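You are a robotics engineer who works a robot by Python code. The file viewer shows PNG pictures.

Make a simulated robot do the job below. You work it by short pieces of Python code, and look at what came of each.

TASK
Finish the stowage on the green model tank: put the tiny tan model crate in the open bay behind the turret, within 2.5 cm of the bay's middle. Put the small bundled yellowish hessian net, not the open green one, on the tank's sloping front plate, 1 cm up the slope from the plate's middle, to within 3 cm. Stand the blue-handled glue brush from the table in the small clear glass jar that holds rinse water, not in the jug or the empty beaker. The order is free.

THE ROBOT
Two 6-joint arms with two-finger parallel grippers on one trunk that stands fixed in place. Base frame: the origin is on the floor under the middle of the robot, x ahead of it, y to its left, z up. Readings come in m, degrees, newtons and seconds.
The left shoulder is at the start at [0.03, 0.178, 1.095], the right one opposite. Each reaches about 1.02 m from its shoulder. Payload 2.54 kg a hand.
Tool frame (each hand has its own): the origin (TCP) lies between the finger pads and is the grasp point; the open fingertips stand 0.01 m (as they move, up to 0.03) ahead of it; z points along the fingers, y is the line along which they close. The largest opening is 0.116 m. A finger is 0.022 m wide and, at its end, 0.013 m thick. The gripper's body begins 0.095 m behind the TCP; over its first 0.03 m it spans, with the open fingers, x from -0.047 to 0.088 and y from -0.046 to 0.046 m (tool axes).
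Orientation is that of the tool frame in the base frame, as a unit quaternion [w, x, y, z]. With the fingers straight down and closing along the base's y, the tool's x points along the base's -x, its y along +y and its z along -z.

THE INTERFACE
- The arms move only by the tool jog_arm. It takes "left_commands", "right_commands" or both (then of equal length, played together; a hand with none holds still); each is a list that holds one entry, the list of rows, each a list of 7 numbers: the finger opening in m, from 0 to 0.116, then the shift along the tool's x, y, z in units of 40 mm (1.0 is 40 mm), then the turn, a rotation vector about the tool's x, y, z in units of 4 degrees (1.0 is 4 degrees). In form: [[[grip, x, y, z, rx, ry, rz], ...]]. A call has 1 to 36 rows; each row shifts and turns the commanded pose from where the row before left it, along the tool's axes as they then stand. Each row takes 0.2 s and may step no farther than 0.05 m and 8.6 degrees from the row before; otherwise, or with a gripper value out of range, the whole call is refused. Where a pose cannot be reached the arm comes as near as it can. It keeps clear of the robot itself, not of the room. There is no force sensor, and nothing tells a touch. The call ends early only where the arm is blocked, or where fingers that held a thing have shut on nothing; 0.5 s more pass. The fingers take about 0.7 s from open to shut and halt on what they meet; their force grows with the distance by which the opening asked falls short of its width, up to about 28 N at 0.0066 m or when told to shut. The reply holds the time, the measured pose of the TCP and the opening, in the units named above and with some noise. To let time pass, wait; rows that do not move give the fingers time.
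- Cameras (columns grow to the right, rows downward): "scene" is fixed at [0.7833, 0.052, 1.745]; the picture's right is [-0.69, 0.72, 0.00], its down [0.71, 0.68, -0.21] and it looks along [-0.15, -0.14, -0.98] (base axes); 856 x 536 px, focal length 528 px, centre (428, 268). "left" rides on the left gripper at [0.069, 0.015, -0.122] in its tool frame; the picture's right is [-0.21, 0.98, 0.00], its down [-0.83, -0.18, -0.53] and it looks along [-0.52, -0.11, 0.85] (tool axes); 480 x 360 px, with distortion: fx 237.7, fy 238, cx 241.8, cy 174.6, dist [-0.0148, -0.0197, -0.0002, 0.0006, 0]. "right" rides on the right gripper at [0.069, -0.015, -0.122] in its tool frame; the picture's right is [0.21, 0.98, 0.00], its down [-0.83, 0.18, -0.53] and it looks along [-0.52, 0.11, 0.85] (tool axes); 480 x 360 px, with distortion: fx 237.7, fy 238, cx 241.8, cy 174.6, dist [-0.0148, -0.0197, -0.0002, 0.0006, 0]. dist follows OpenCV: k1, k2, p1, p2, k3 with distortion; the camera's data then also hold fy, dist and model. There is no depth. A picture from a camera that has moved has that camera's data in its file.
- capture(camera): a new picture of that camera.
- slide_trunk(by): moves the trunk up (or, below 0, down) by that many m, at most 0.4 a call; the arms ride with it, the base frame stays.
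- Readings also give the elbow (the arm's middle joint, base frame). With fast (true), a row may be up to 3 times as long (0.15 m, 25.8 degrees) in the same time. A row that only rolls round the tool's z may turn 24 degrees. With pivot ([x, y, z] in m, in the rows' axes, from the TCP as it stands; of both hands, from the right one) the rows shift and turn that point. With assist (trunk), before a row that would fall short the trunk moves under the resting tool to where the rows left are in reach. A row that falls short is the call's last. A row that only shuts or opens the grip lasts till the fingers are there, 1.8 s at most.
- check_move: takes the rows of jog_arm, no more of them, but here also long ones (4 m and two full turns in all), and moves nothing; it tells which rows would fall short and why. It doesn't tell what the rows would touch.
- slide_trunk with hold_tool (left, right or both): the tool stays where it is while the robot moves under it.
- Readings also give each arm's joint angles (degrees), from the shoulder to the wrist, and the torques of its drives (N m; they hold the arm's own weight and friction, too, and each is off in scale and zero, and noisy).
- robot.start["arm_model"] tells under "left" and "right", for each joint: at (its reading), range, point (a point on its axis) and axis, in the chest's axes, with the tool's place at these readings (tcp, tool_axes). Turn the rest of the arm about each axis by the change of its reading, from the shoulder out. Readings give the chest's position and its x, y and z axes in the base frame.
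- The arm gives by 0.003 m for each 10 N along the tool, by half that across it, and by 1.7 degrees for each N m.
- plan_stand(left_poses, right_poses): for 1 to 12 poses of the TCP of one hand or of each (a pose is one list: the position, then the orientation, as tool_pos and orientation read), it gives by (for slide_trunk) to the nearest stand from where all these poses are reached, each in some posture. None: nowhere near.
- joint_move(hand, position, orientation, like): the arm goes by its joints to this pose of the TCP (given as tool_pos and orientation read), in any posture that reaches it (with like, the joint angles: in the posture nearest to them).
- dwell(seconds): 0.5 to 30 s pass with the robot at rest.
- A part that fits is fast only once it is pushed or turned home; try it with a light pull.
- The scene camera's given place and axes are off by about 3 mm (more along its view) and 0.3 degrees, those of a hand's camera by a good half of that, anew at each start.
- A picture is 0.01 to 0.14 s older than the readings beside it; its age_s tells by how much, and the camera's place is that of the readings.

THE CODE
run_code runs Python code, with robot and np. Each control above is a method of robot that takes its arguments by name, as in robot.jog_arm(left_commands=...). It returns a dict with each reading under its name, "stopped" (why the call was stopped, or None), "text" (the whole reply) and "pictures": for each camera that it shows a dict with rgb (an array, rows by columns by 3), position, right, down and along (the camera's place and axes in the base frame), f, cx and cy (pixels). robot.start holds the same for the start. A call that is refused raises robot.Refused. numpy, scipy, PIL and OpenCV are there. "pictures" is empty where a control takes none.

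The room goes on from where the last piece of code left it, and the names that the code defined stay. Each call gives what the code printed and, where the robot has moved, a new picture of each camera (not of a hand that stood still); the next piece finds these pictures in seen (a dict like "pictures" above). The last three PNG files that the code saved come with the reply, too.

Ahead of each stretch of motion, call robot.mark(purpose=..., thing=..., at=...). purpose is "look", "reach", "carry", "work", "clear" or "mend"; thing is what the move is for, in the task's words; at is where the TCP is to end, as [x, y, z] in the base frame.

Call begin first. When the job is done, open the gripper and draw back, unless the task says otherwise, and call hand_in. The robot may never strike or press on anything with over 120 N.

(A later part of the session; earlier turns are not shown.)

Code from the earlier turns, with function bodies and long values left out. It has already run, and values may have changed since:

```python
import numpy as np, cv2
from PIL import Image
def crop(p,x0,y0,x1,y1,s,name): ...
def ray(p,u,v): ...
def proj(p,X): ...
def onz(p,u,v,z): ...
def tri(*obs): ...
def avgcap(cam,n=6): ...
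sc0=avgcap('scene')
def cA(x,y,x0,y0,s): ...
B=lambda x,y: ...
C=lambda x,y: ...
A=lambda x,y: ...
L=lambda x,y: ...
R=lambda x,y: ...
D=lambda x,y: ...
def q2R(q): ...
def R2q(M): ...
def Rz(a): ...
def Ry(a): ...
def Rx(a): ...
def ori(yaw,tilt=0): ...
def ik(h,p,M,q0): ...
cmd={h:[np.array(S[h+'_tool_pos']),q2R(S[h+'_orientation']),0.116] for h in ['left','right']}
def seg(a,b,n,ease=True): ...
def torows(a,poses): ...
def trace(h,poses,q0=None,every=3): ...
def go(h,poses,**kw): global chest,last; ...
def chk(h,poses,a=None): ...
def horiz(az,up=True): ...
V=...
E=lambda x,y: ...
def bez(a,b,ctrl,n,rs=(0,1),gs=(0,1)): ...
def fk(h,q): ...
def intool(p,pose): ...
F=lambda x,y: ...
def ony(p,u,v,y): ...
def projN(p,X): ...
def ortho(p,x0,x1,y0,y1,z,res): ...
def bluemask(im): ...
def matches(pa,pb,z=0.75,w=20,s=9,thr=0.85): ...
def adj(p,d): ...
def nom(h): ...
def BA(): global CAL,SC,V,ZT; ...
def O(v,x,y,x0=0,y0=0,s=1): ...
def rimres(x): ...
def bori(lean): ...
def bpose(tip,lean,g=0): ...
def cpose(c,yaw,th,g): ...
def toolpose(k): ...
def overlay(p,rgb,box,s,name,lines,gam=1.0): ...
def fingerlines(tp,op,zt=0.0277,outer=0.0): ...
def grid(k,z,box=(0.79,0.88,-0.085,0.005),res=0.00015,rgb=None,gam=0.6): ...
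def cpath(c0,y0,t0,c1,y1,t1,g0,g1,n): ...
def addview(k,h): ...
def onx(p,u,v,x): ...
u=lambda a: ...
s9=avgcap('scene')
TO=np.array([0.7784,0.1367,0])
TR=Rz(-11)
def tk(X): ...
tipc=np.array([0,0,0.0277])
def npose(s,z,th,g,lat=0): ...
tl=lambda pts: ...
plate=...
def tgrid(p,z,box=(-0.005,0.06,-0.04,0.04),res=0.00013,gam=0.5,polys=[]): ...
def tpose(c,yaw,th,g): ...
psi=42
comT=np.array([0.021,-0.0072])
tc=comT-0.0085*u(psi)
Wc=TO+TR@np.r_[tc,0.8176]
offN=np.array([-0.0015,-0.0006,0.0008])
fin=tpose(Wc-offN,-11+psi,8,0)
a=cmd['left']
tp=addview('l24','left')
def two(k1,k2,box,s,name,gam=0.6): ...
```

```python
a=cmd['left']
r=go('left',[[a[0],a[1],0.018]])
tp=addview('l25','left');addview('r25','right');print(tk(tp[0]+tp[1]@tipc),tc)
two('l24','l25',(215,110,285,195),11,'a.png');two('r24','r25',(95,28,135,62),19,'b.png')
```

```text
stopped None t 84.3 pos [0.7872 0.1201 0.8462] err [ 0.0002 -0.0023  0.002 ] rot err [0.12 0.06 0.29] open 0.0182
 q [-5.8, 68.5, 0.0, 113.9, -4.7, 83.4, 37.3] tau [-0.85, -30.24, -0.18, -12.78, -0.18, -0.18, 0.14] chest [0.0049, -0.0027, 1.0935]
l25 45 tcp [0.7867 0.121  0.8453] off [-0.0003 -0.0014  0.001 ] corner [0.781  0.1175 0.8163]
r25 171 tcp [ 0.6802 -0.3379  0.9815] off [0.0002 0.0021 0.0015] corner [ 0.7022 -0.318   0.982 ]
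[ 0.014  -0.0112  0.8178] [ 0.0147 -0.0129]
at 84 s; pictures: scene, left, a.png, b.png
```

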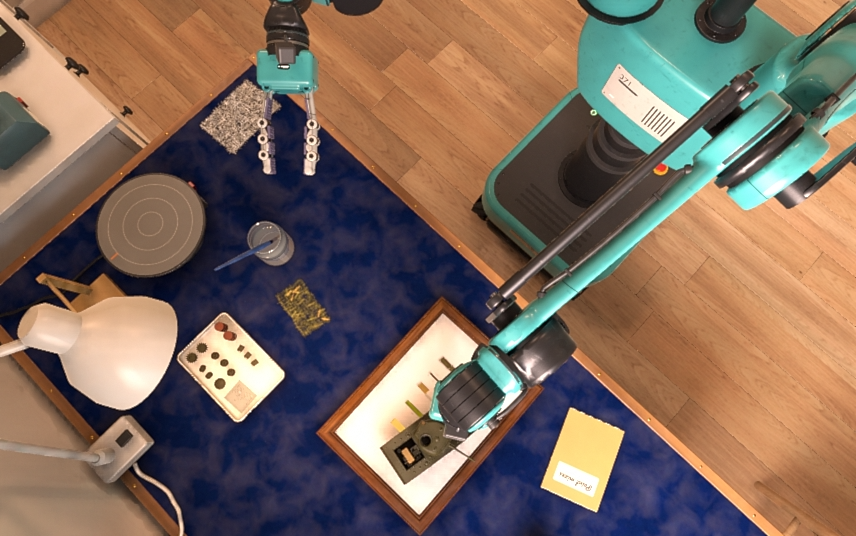

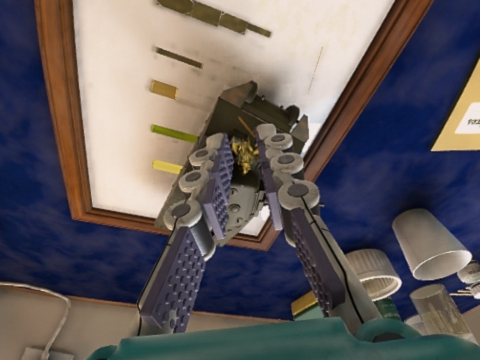

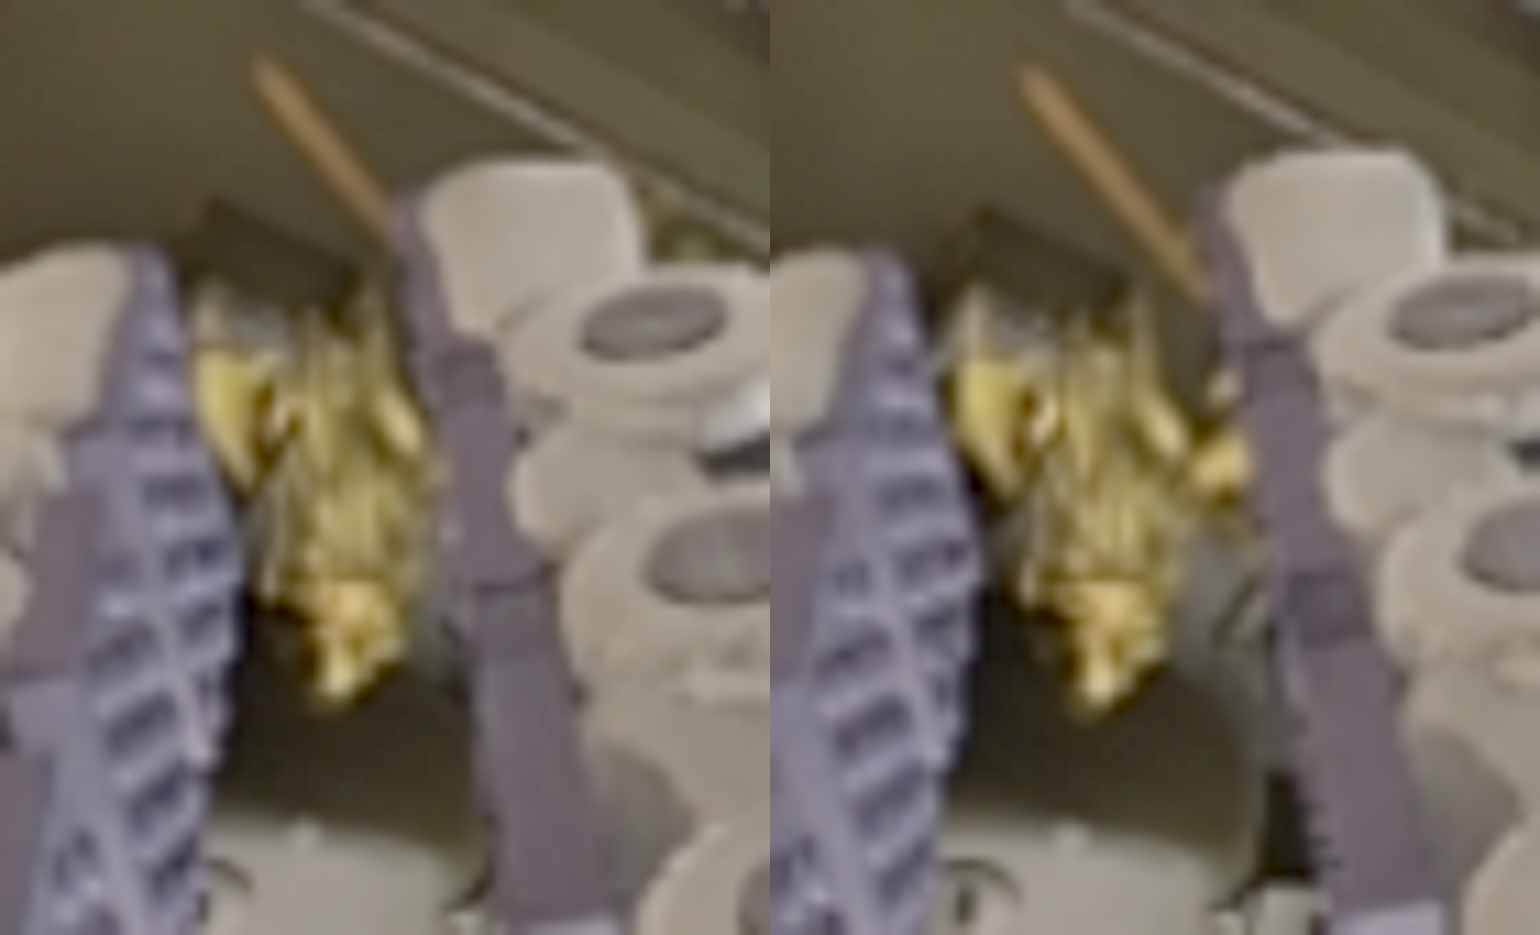

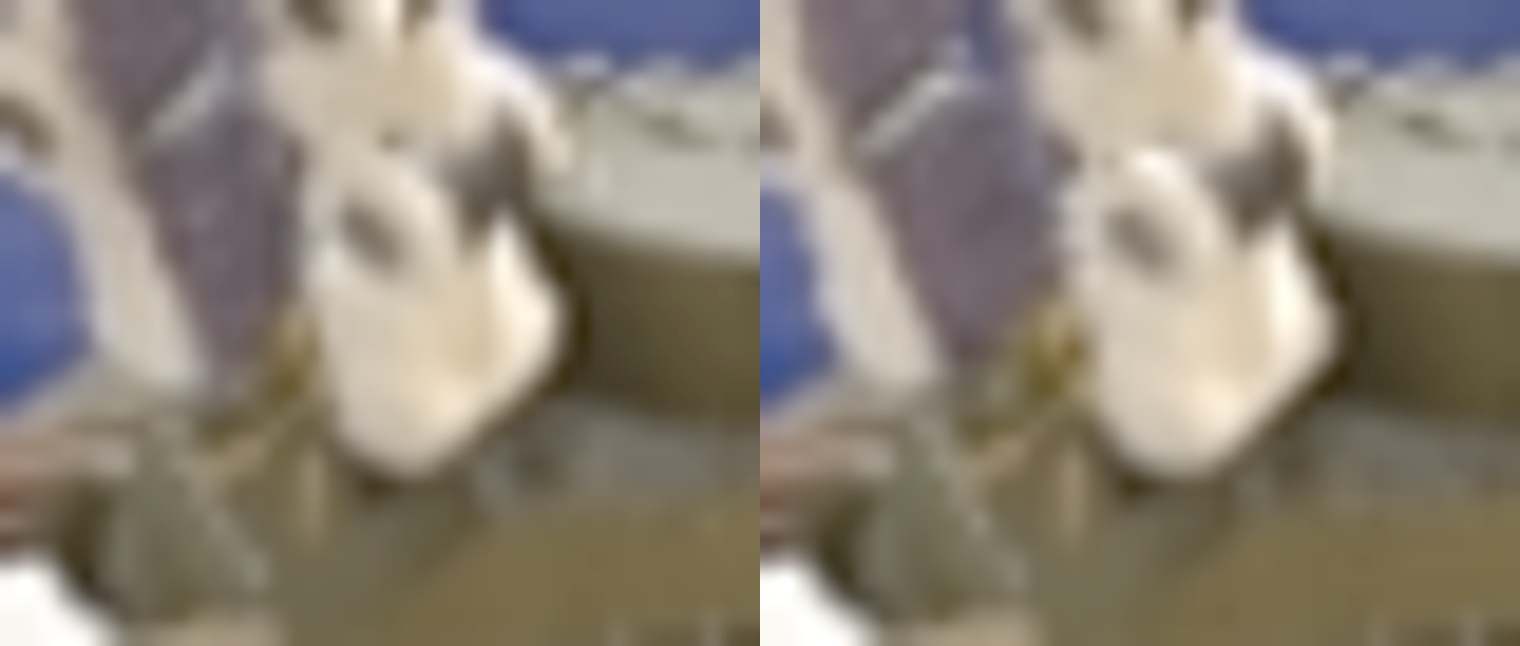

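```python
a=cmd['left']
p1=[[a[0]+[-0.1*z,0,z],a[1],0.018] for z in (0.004,0.011,0.022)]
T=[np.array([0.68,0.13,0.95]),ori(15,8),0.08]
ps=p1+bez(p1[-1],T,[p1[-1][0]+[-0.008,0,0.06]],8,gs=(0.15,1))
chk('left',ps)
robot.mark(purpose='clear',thing='small bundled yellowish hessian net',at=list(map(float,T[0])))
r=go('left',ps)
addview('l26','left');addview('r26','right');s13=avgcap('scene')
tgt=[tl([(0.0196,-0.003,0.811),(0.0196,0.003,0.811)]),tl([(0.0171,0,0.8093),(0.0221,0,0.8127)])]
c=projN(V['l26'],TO+TR@np.array([0.02,0,0.81])).round().astype(int)
overlay(V['l26'],V['l26']['rgb'],(c[0]-50,c[1]-50,c[0]+50,c[1]+50),11,'a.png',plate[:1],0.6)
overlay(V['r26'],V['r26']['rgb'],(90,15,185,80),13,'b.png',[],0.7)
overlay(SC,s13['rgb'],(370,380,490,495),9,'c.png',plate[:1]+tgt,0.7)
```

```text
max step 0.022836601598078394 2.468750000000009 11
every row is in reach
stopped None t 87.2 pos [0.6811 0.1297 0.9499] err [ 0.0011 -0.0003 -0.0001] rot err [-0.1  -0.23  0.08] open 0.0802
 q [-5.2, 41.2, 0.0, 120.4, -2.6, 82.1, 20.5] tau [-0.58, -25.38, -0.03, -12.47, -0.1, -0.24, 0.03] chest [0.0045, -0.0026, 1.0935]
l26 71 tcp [0.6803 0.1294 0.9501] off [ 0.0003 -0.0006  0.0001] corner [0.6739 0.1276 0.9212]
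r26 165 tcp [ 0.6803 -0.338   0.9812] off [0.0003 0.002  0.0012] corner [ 0.7023 -0.3181  0.9818]
at 87 s; pictures: scene, left, a.png, b.png, c.png
```

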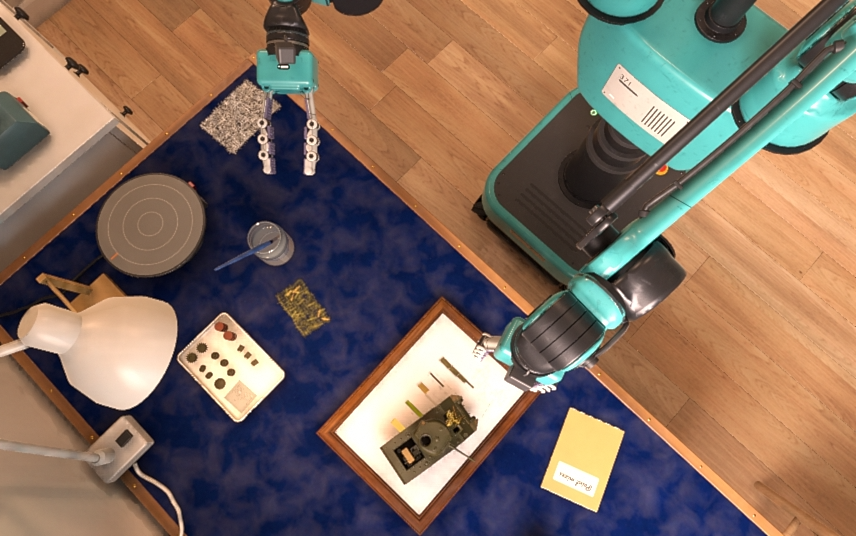

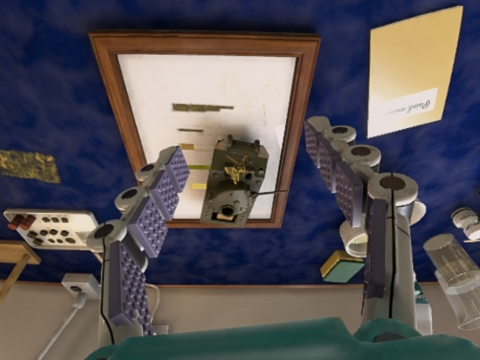

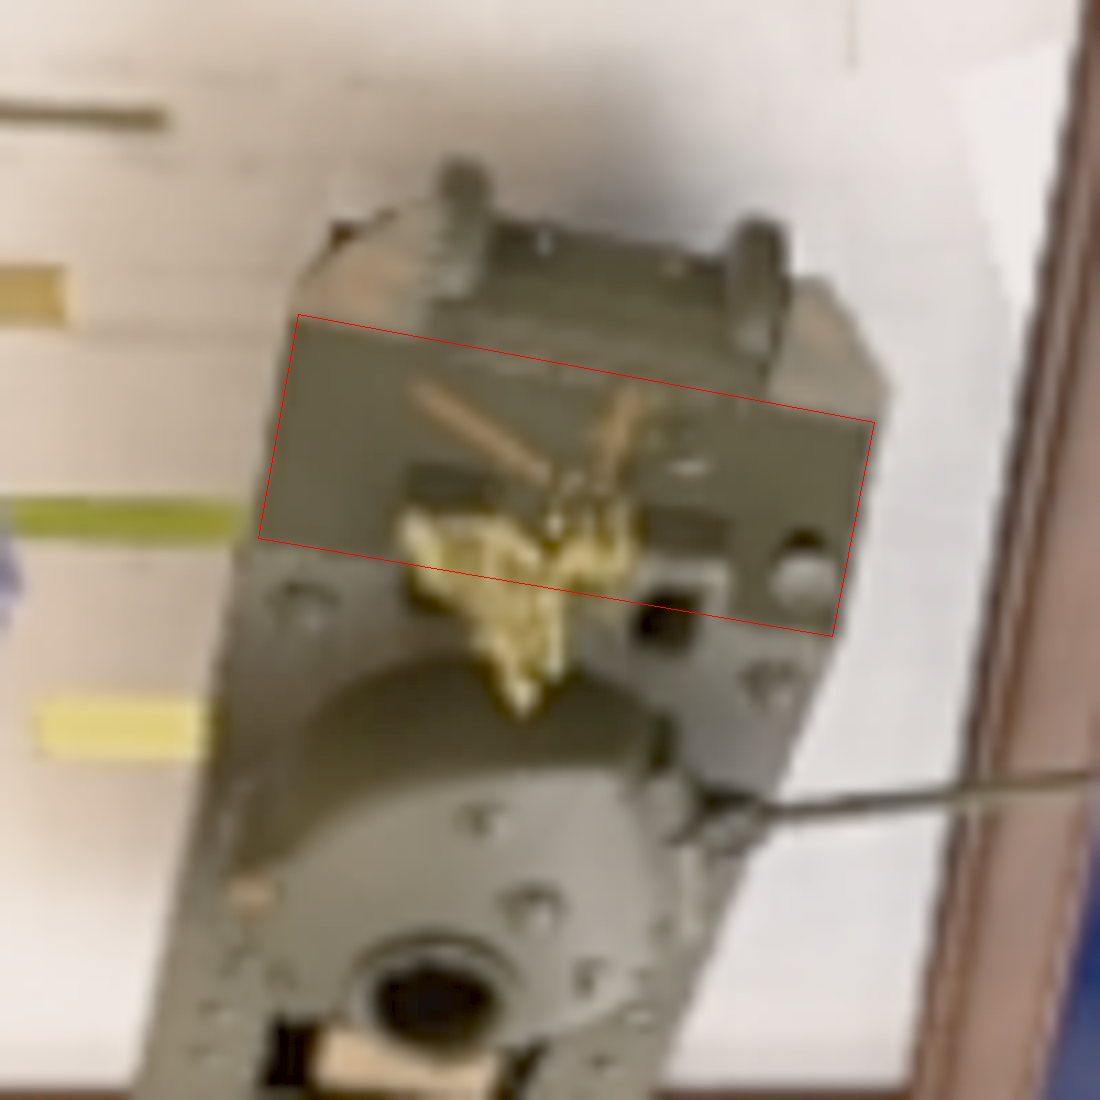

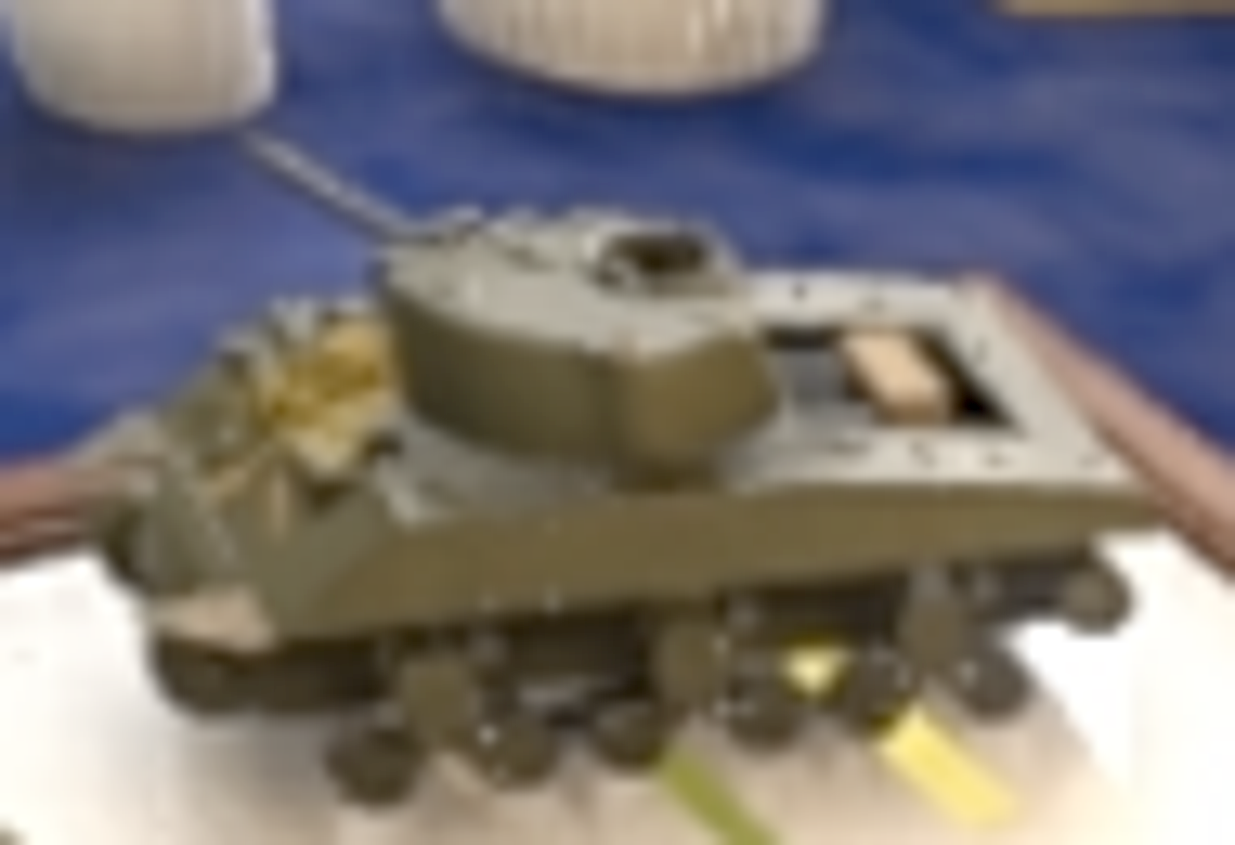

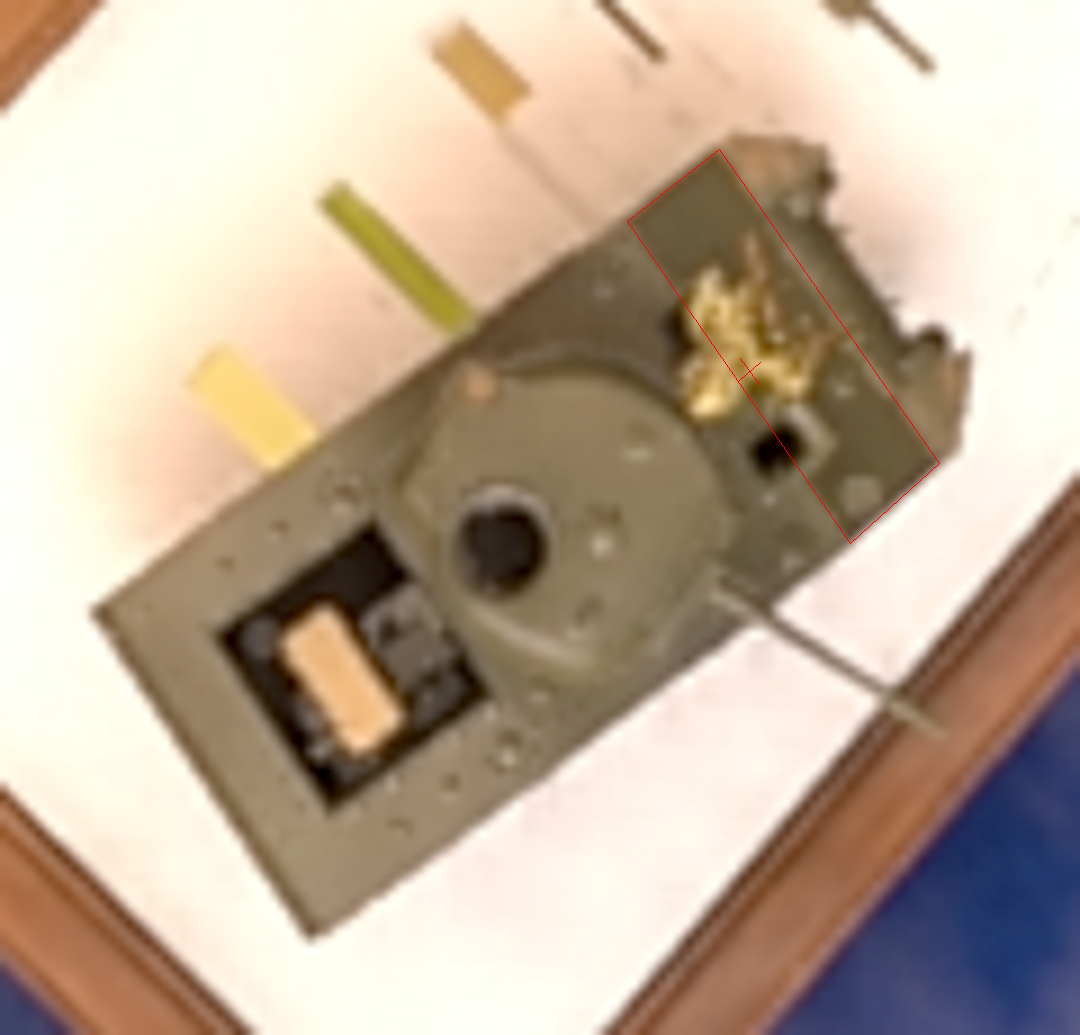

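```python
robot.dwell(seconds=5)
addview('l27','left');s14=avgcap('scene')
def netc(s):
    d=(s['rgb'].astype(float)-s9['rgb'].astype(float))[400:435,438:470,:2].sum(-1);w=np.clip(d-30,0,None)
    yy,xx=np.mgrid[400:435,438:470];return tk(onz(SC,(w*xx).sum()/w.sum(),(w*yy).sum()/w.sum(),0.816))
print('net centre in tank axes (target 0.0196, 0):',netc(s13),netc(s14))
two('l26','l27',(c[0]-35,c[1]-35,c[0]+35,c[1]+35),11,'a.png')
d=np.abs(s14['rgb'].astype(float)-sc0['rgb'].astype(float)).max(-1)
Image.fromarray(np.clip(d*3,0,255).astype(np.uint8)).save('b.png')
overlay(V['r26'],avgcap('right')['rgb'],(220,80,360,250),6,'c.png',[],0.8)
```

```text
l27 71 tcp [0.6801 0.1294 0.9501] off [ 0.0001 -0.0006  0.0001] corner [0.6736 0.1276 0.9212]
net centre in tank axes (target 0.0196, 0): [ 0.0203 -0.0047  0.816 ] [ 0.0203 -0.0047  0.816 ]
at 92 s; pictures: scene, a.png, b.png, c.png
```

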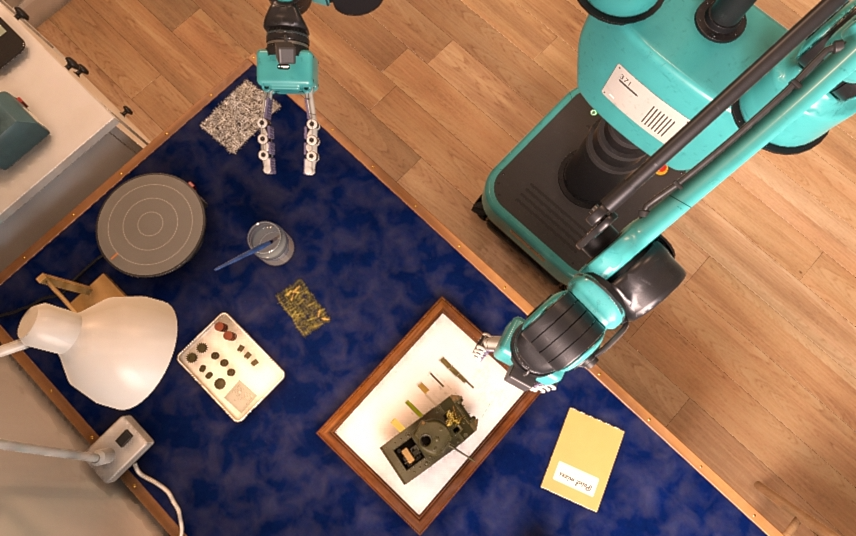

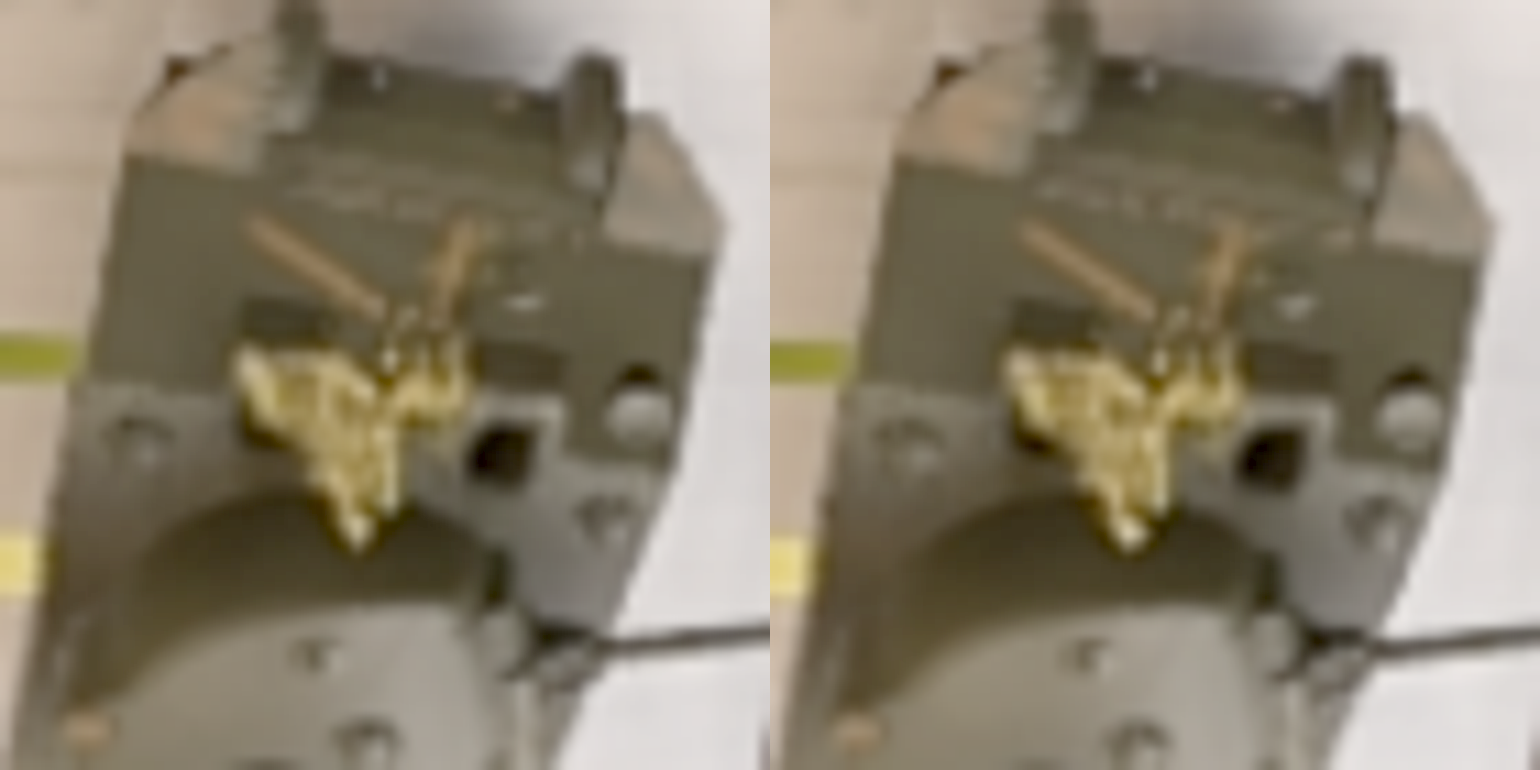

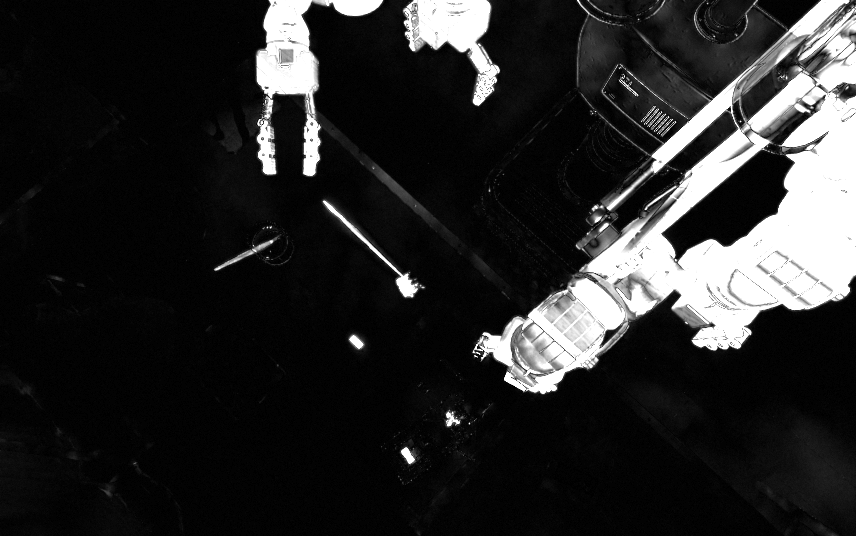

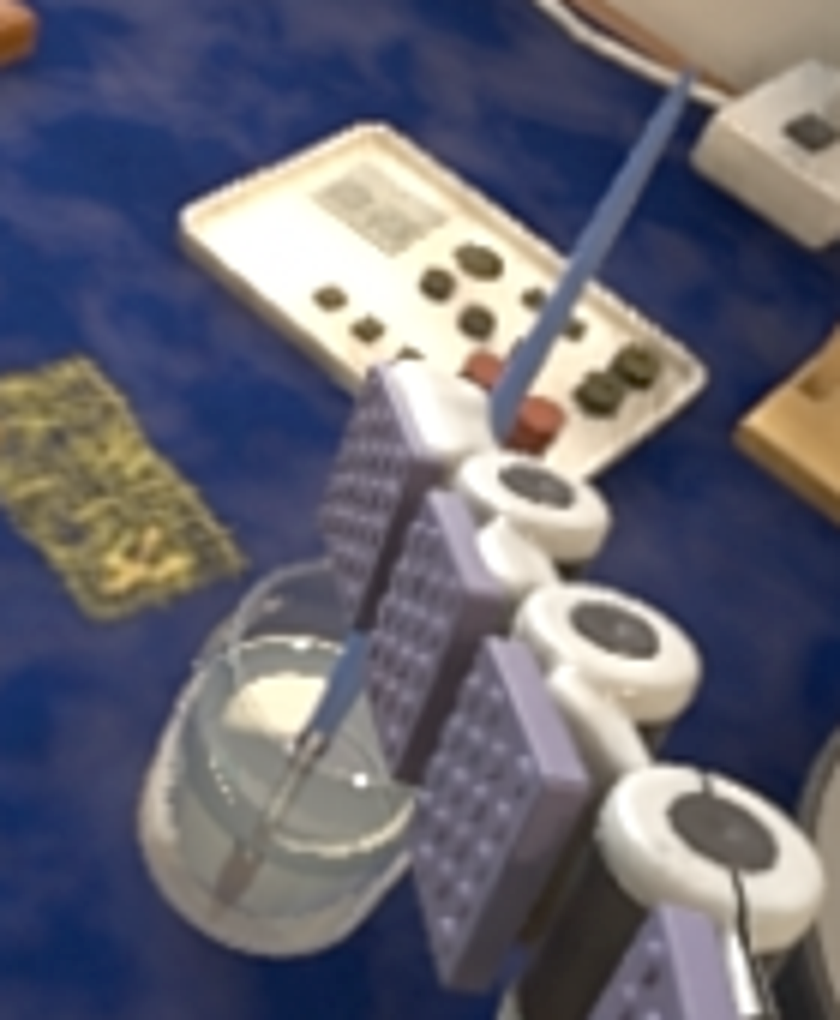

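Request:
hand_in()

```text
Handed in.
```

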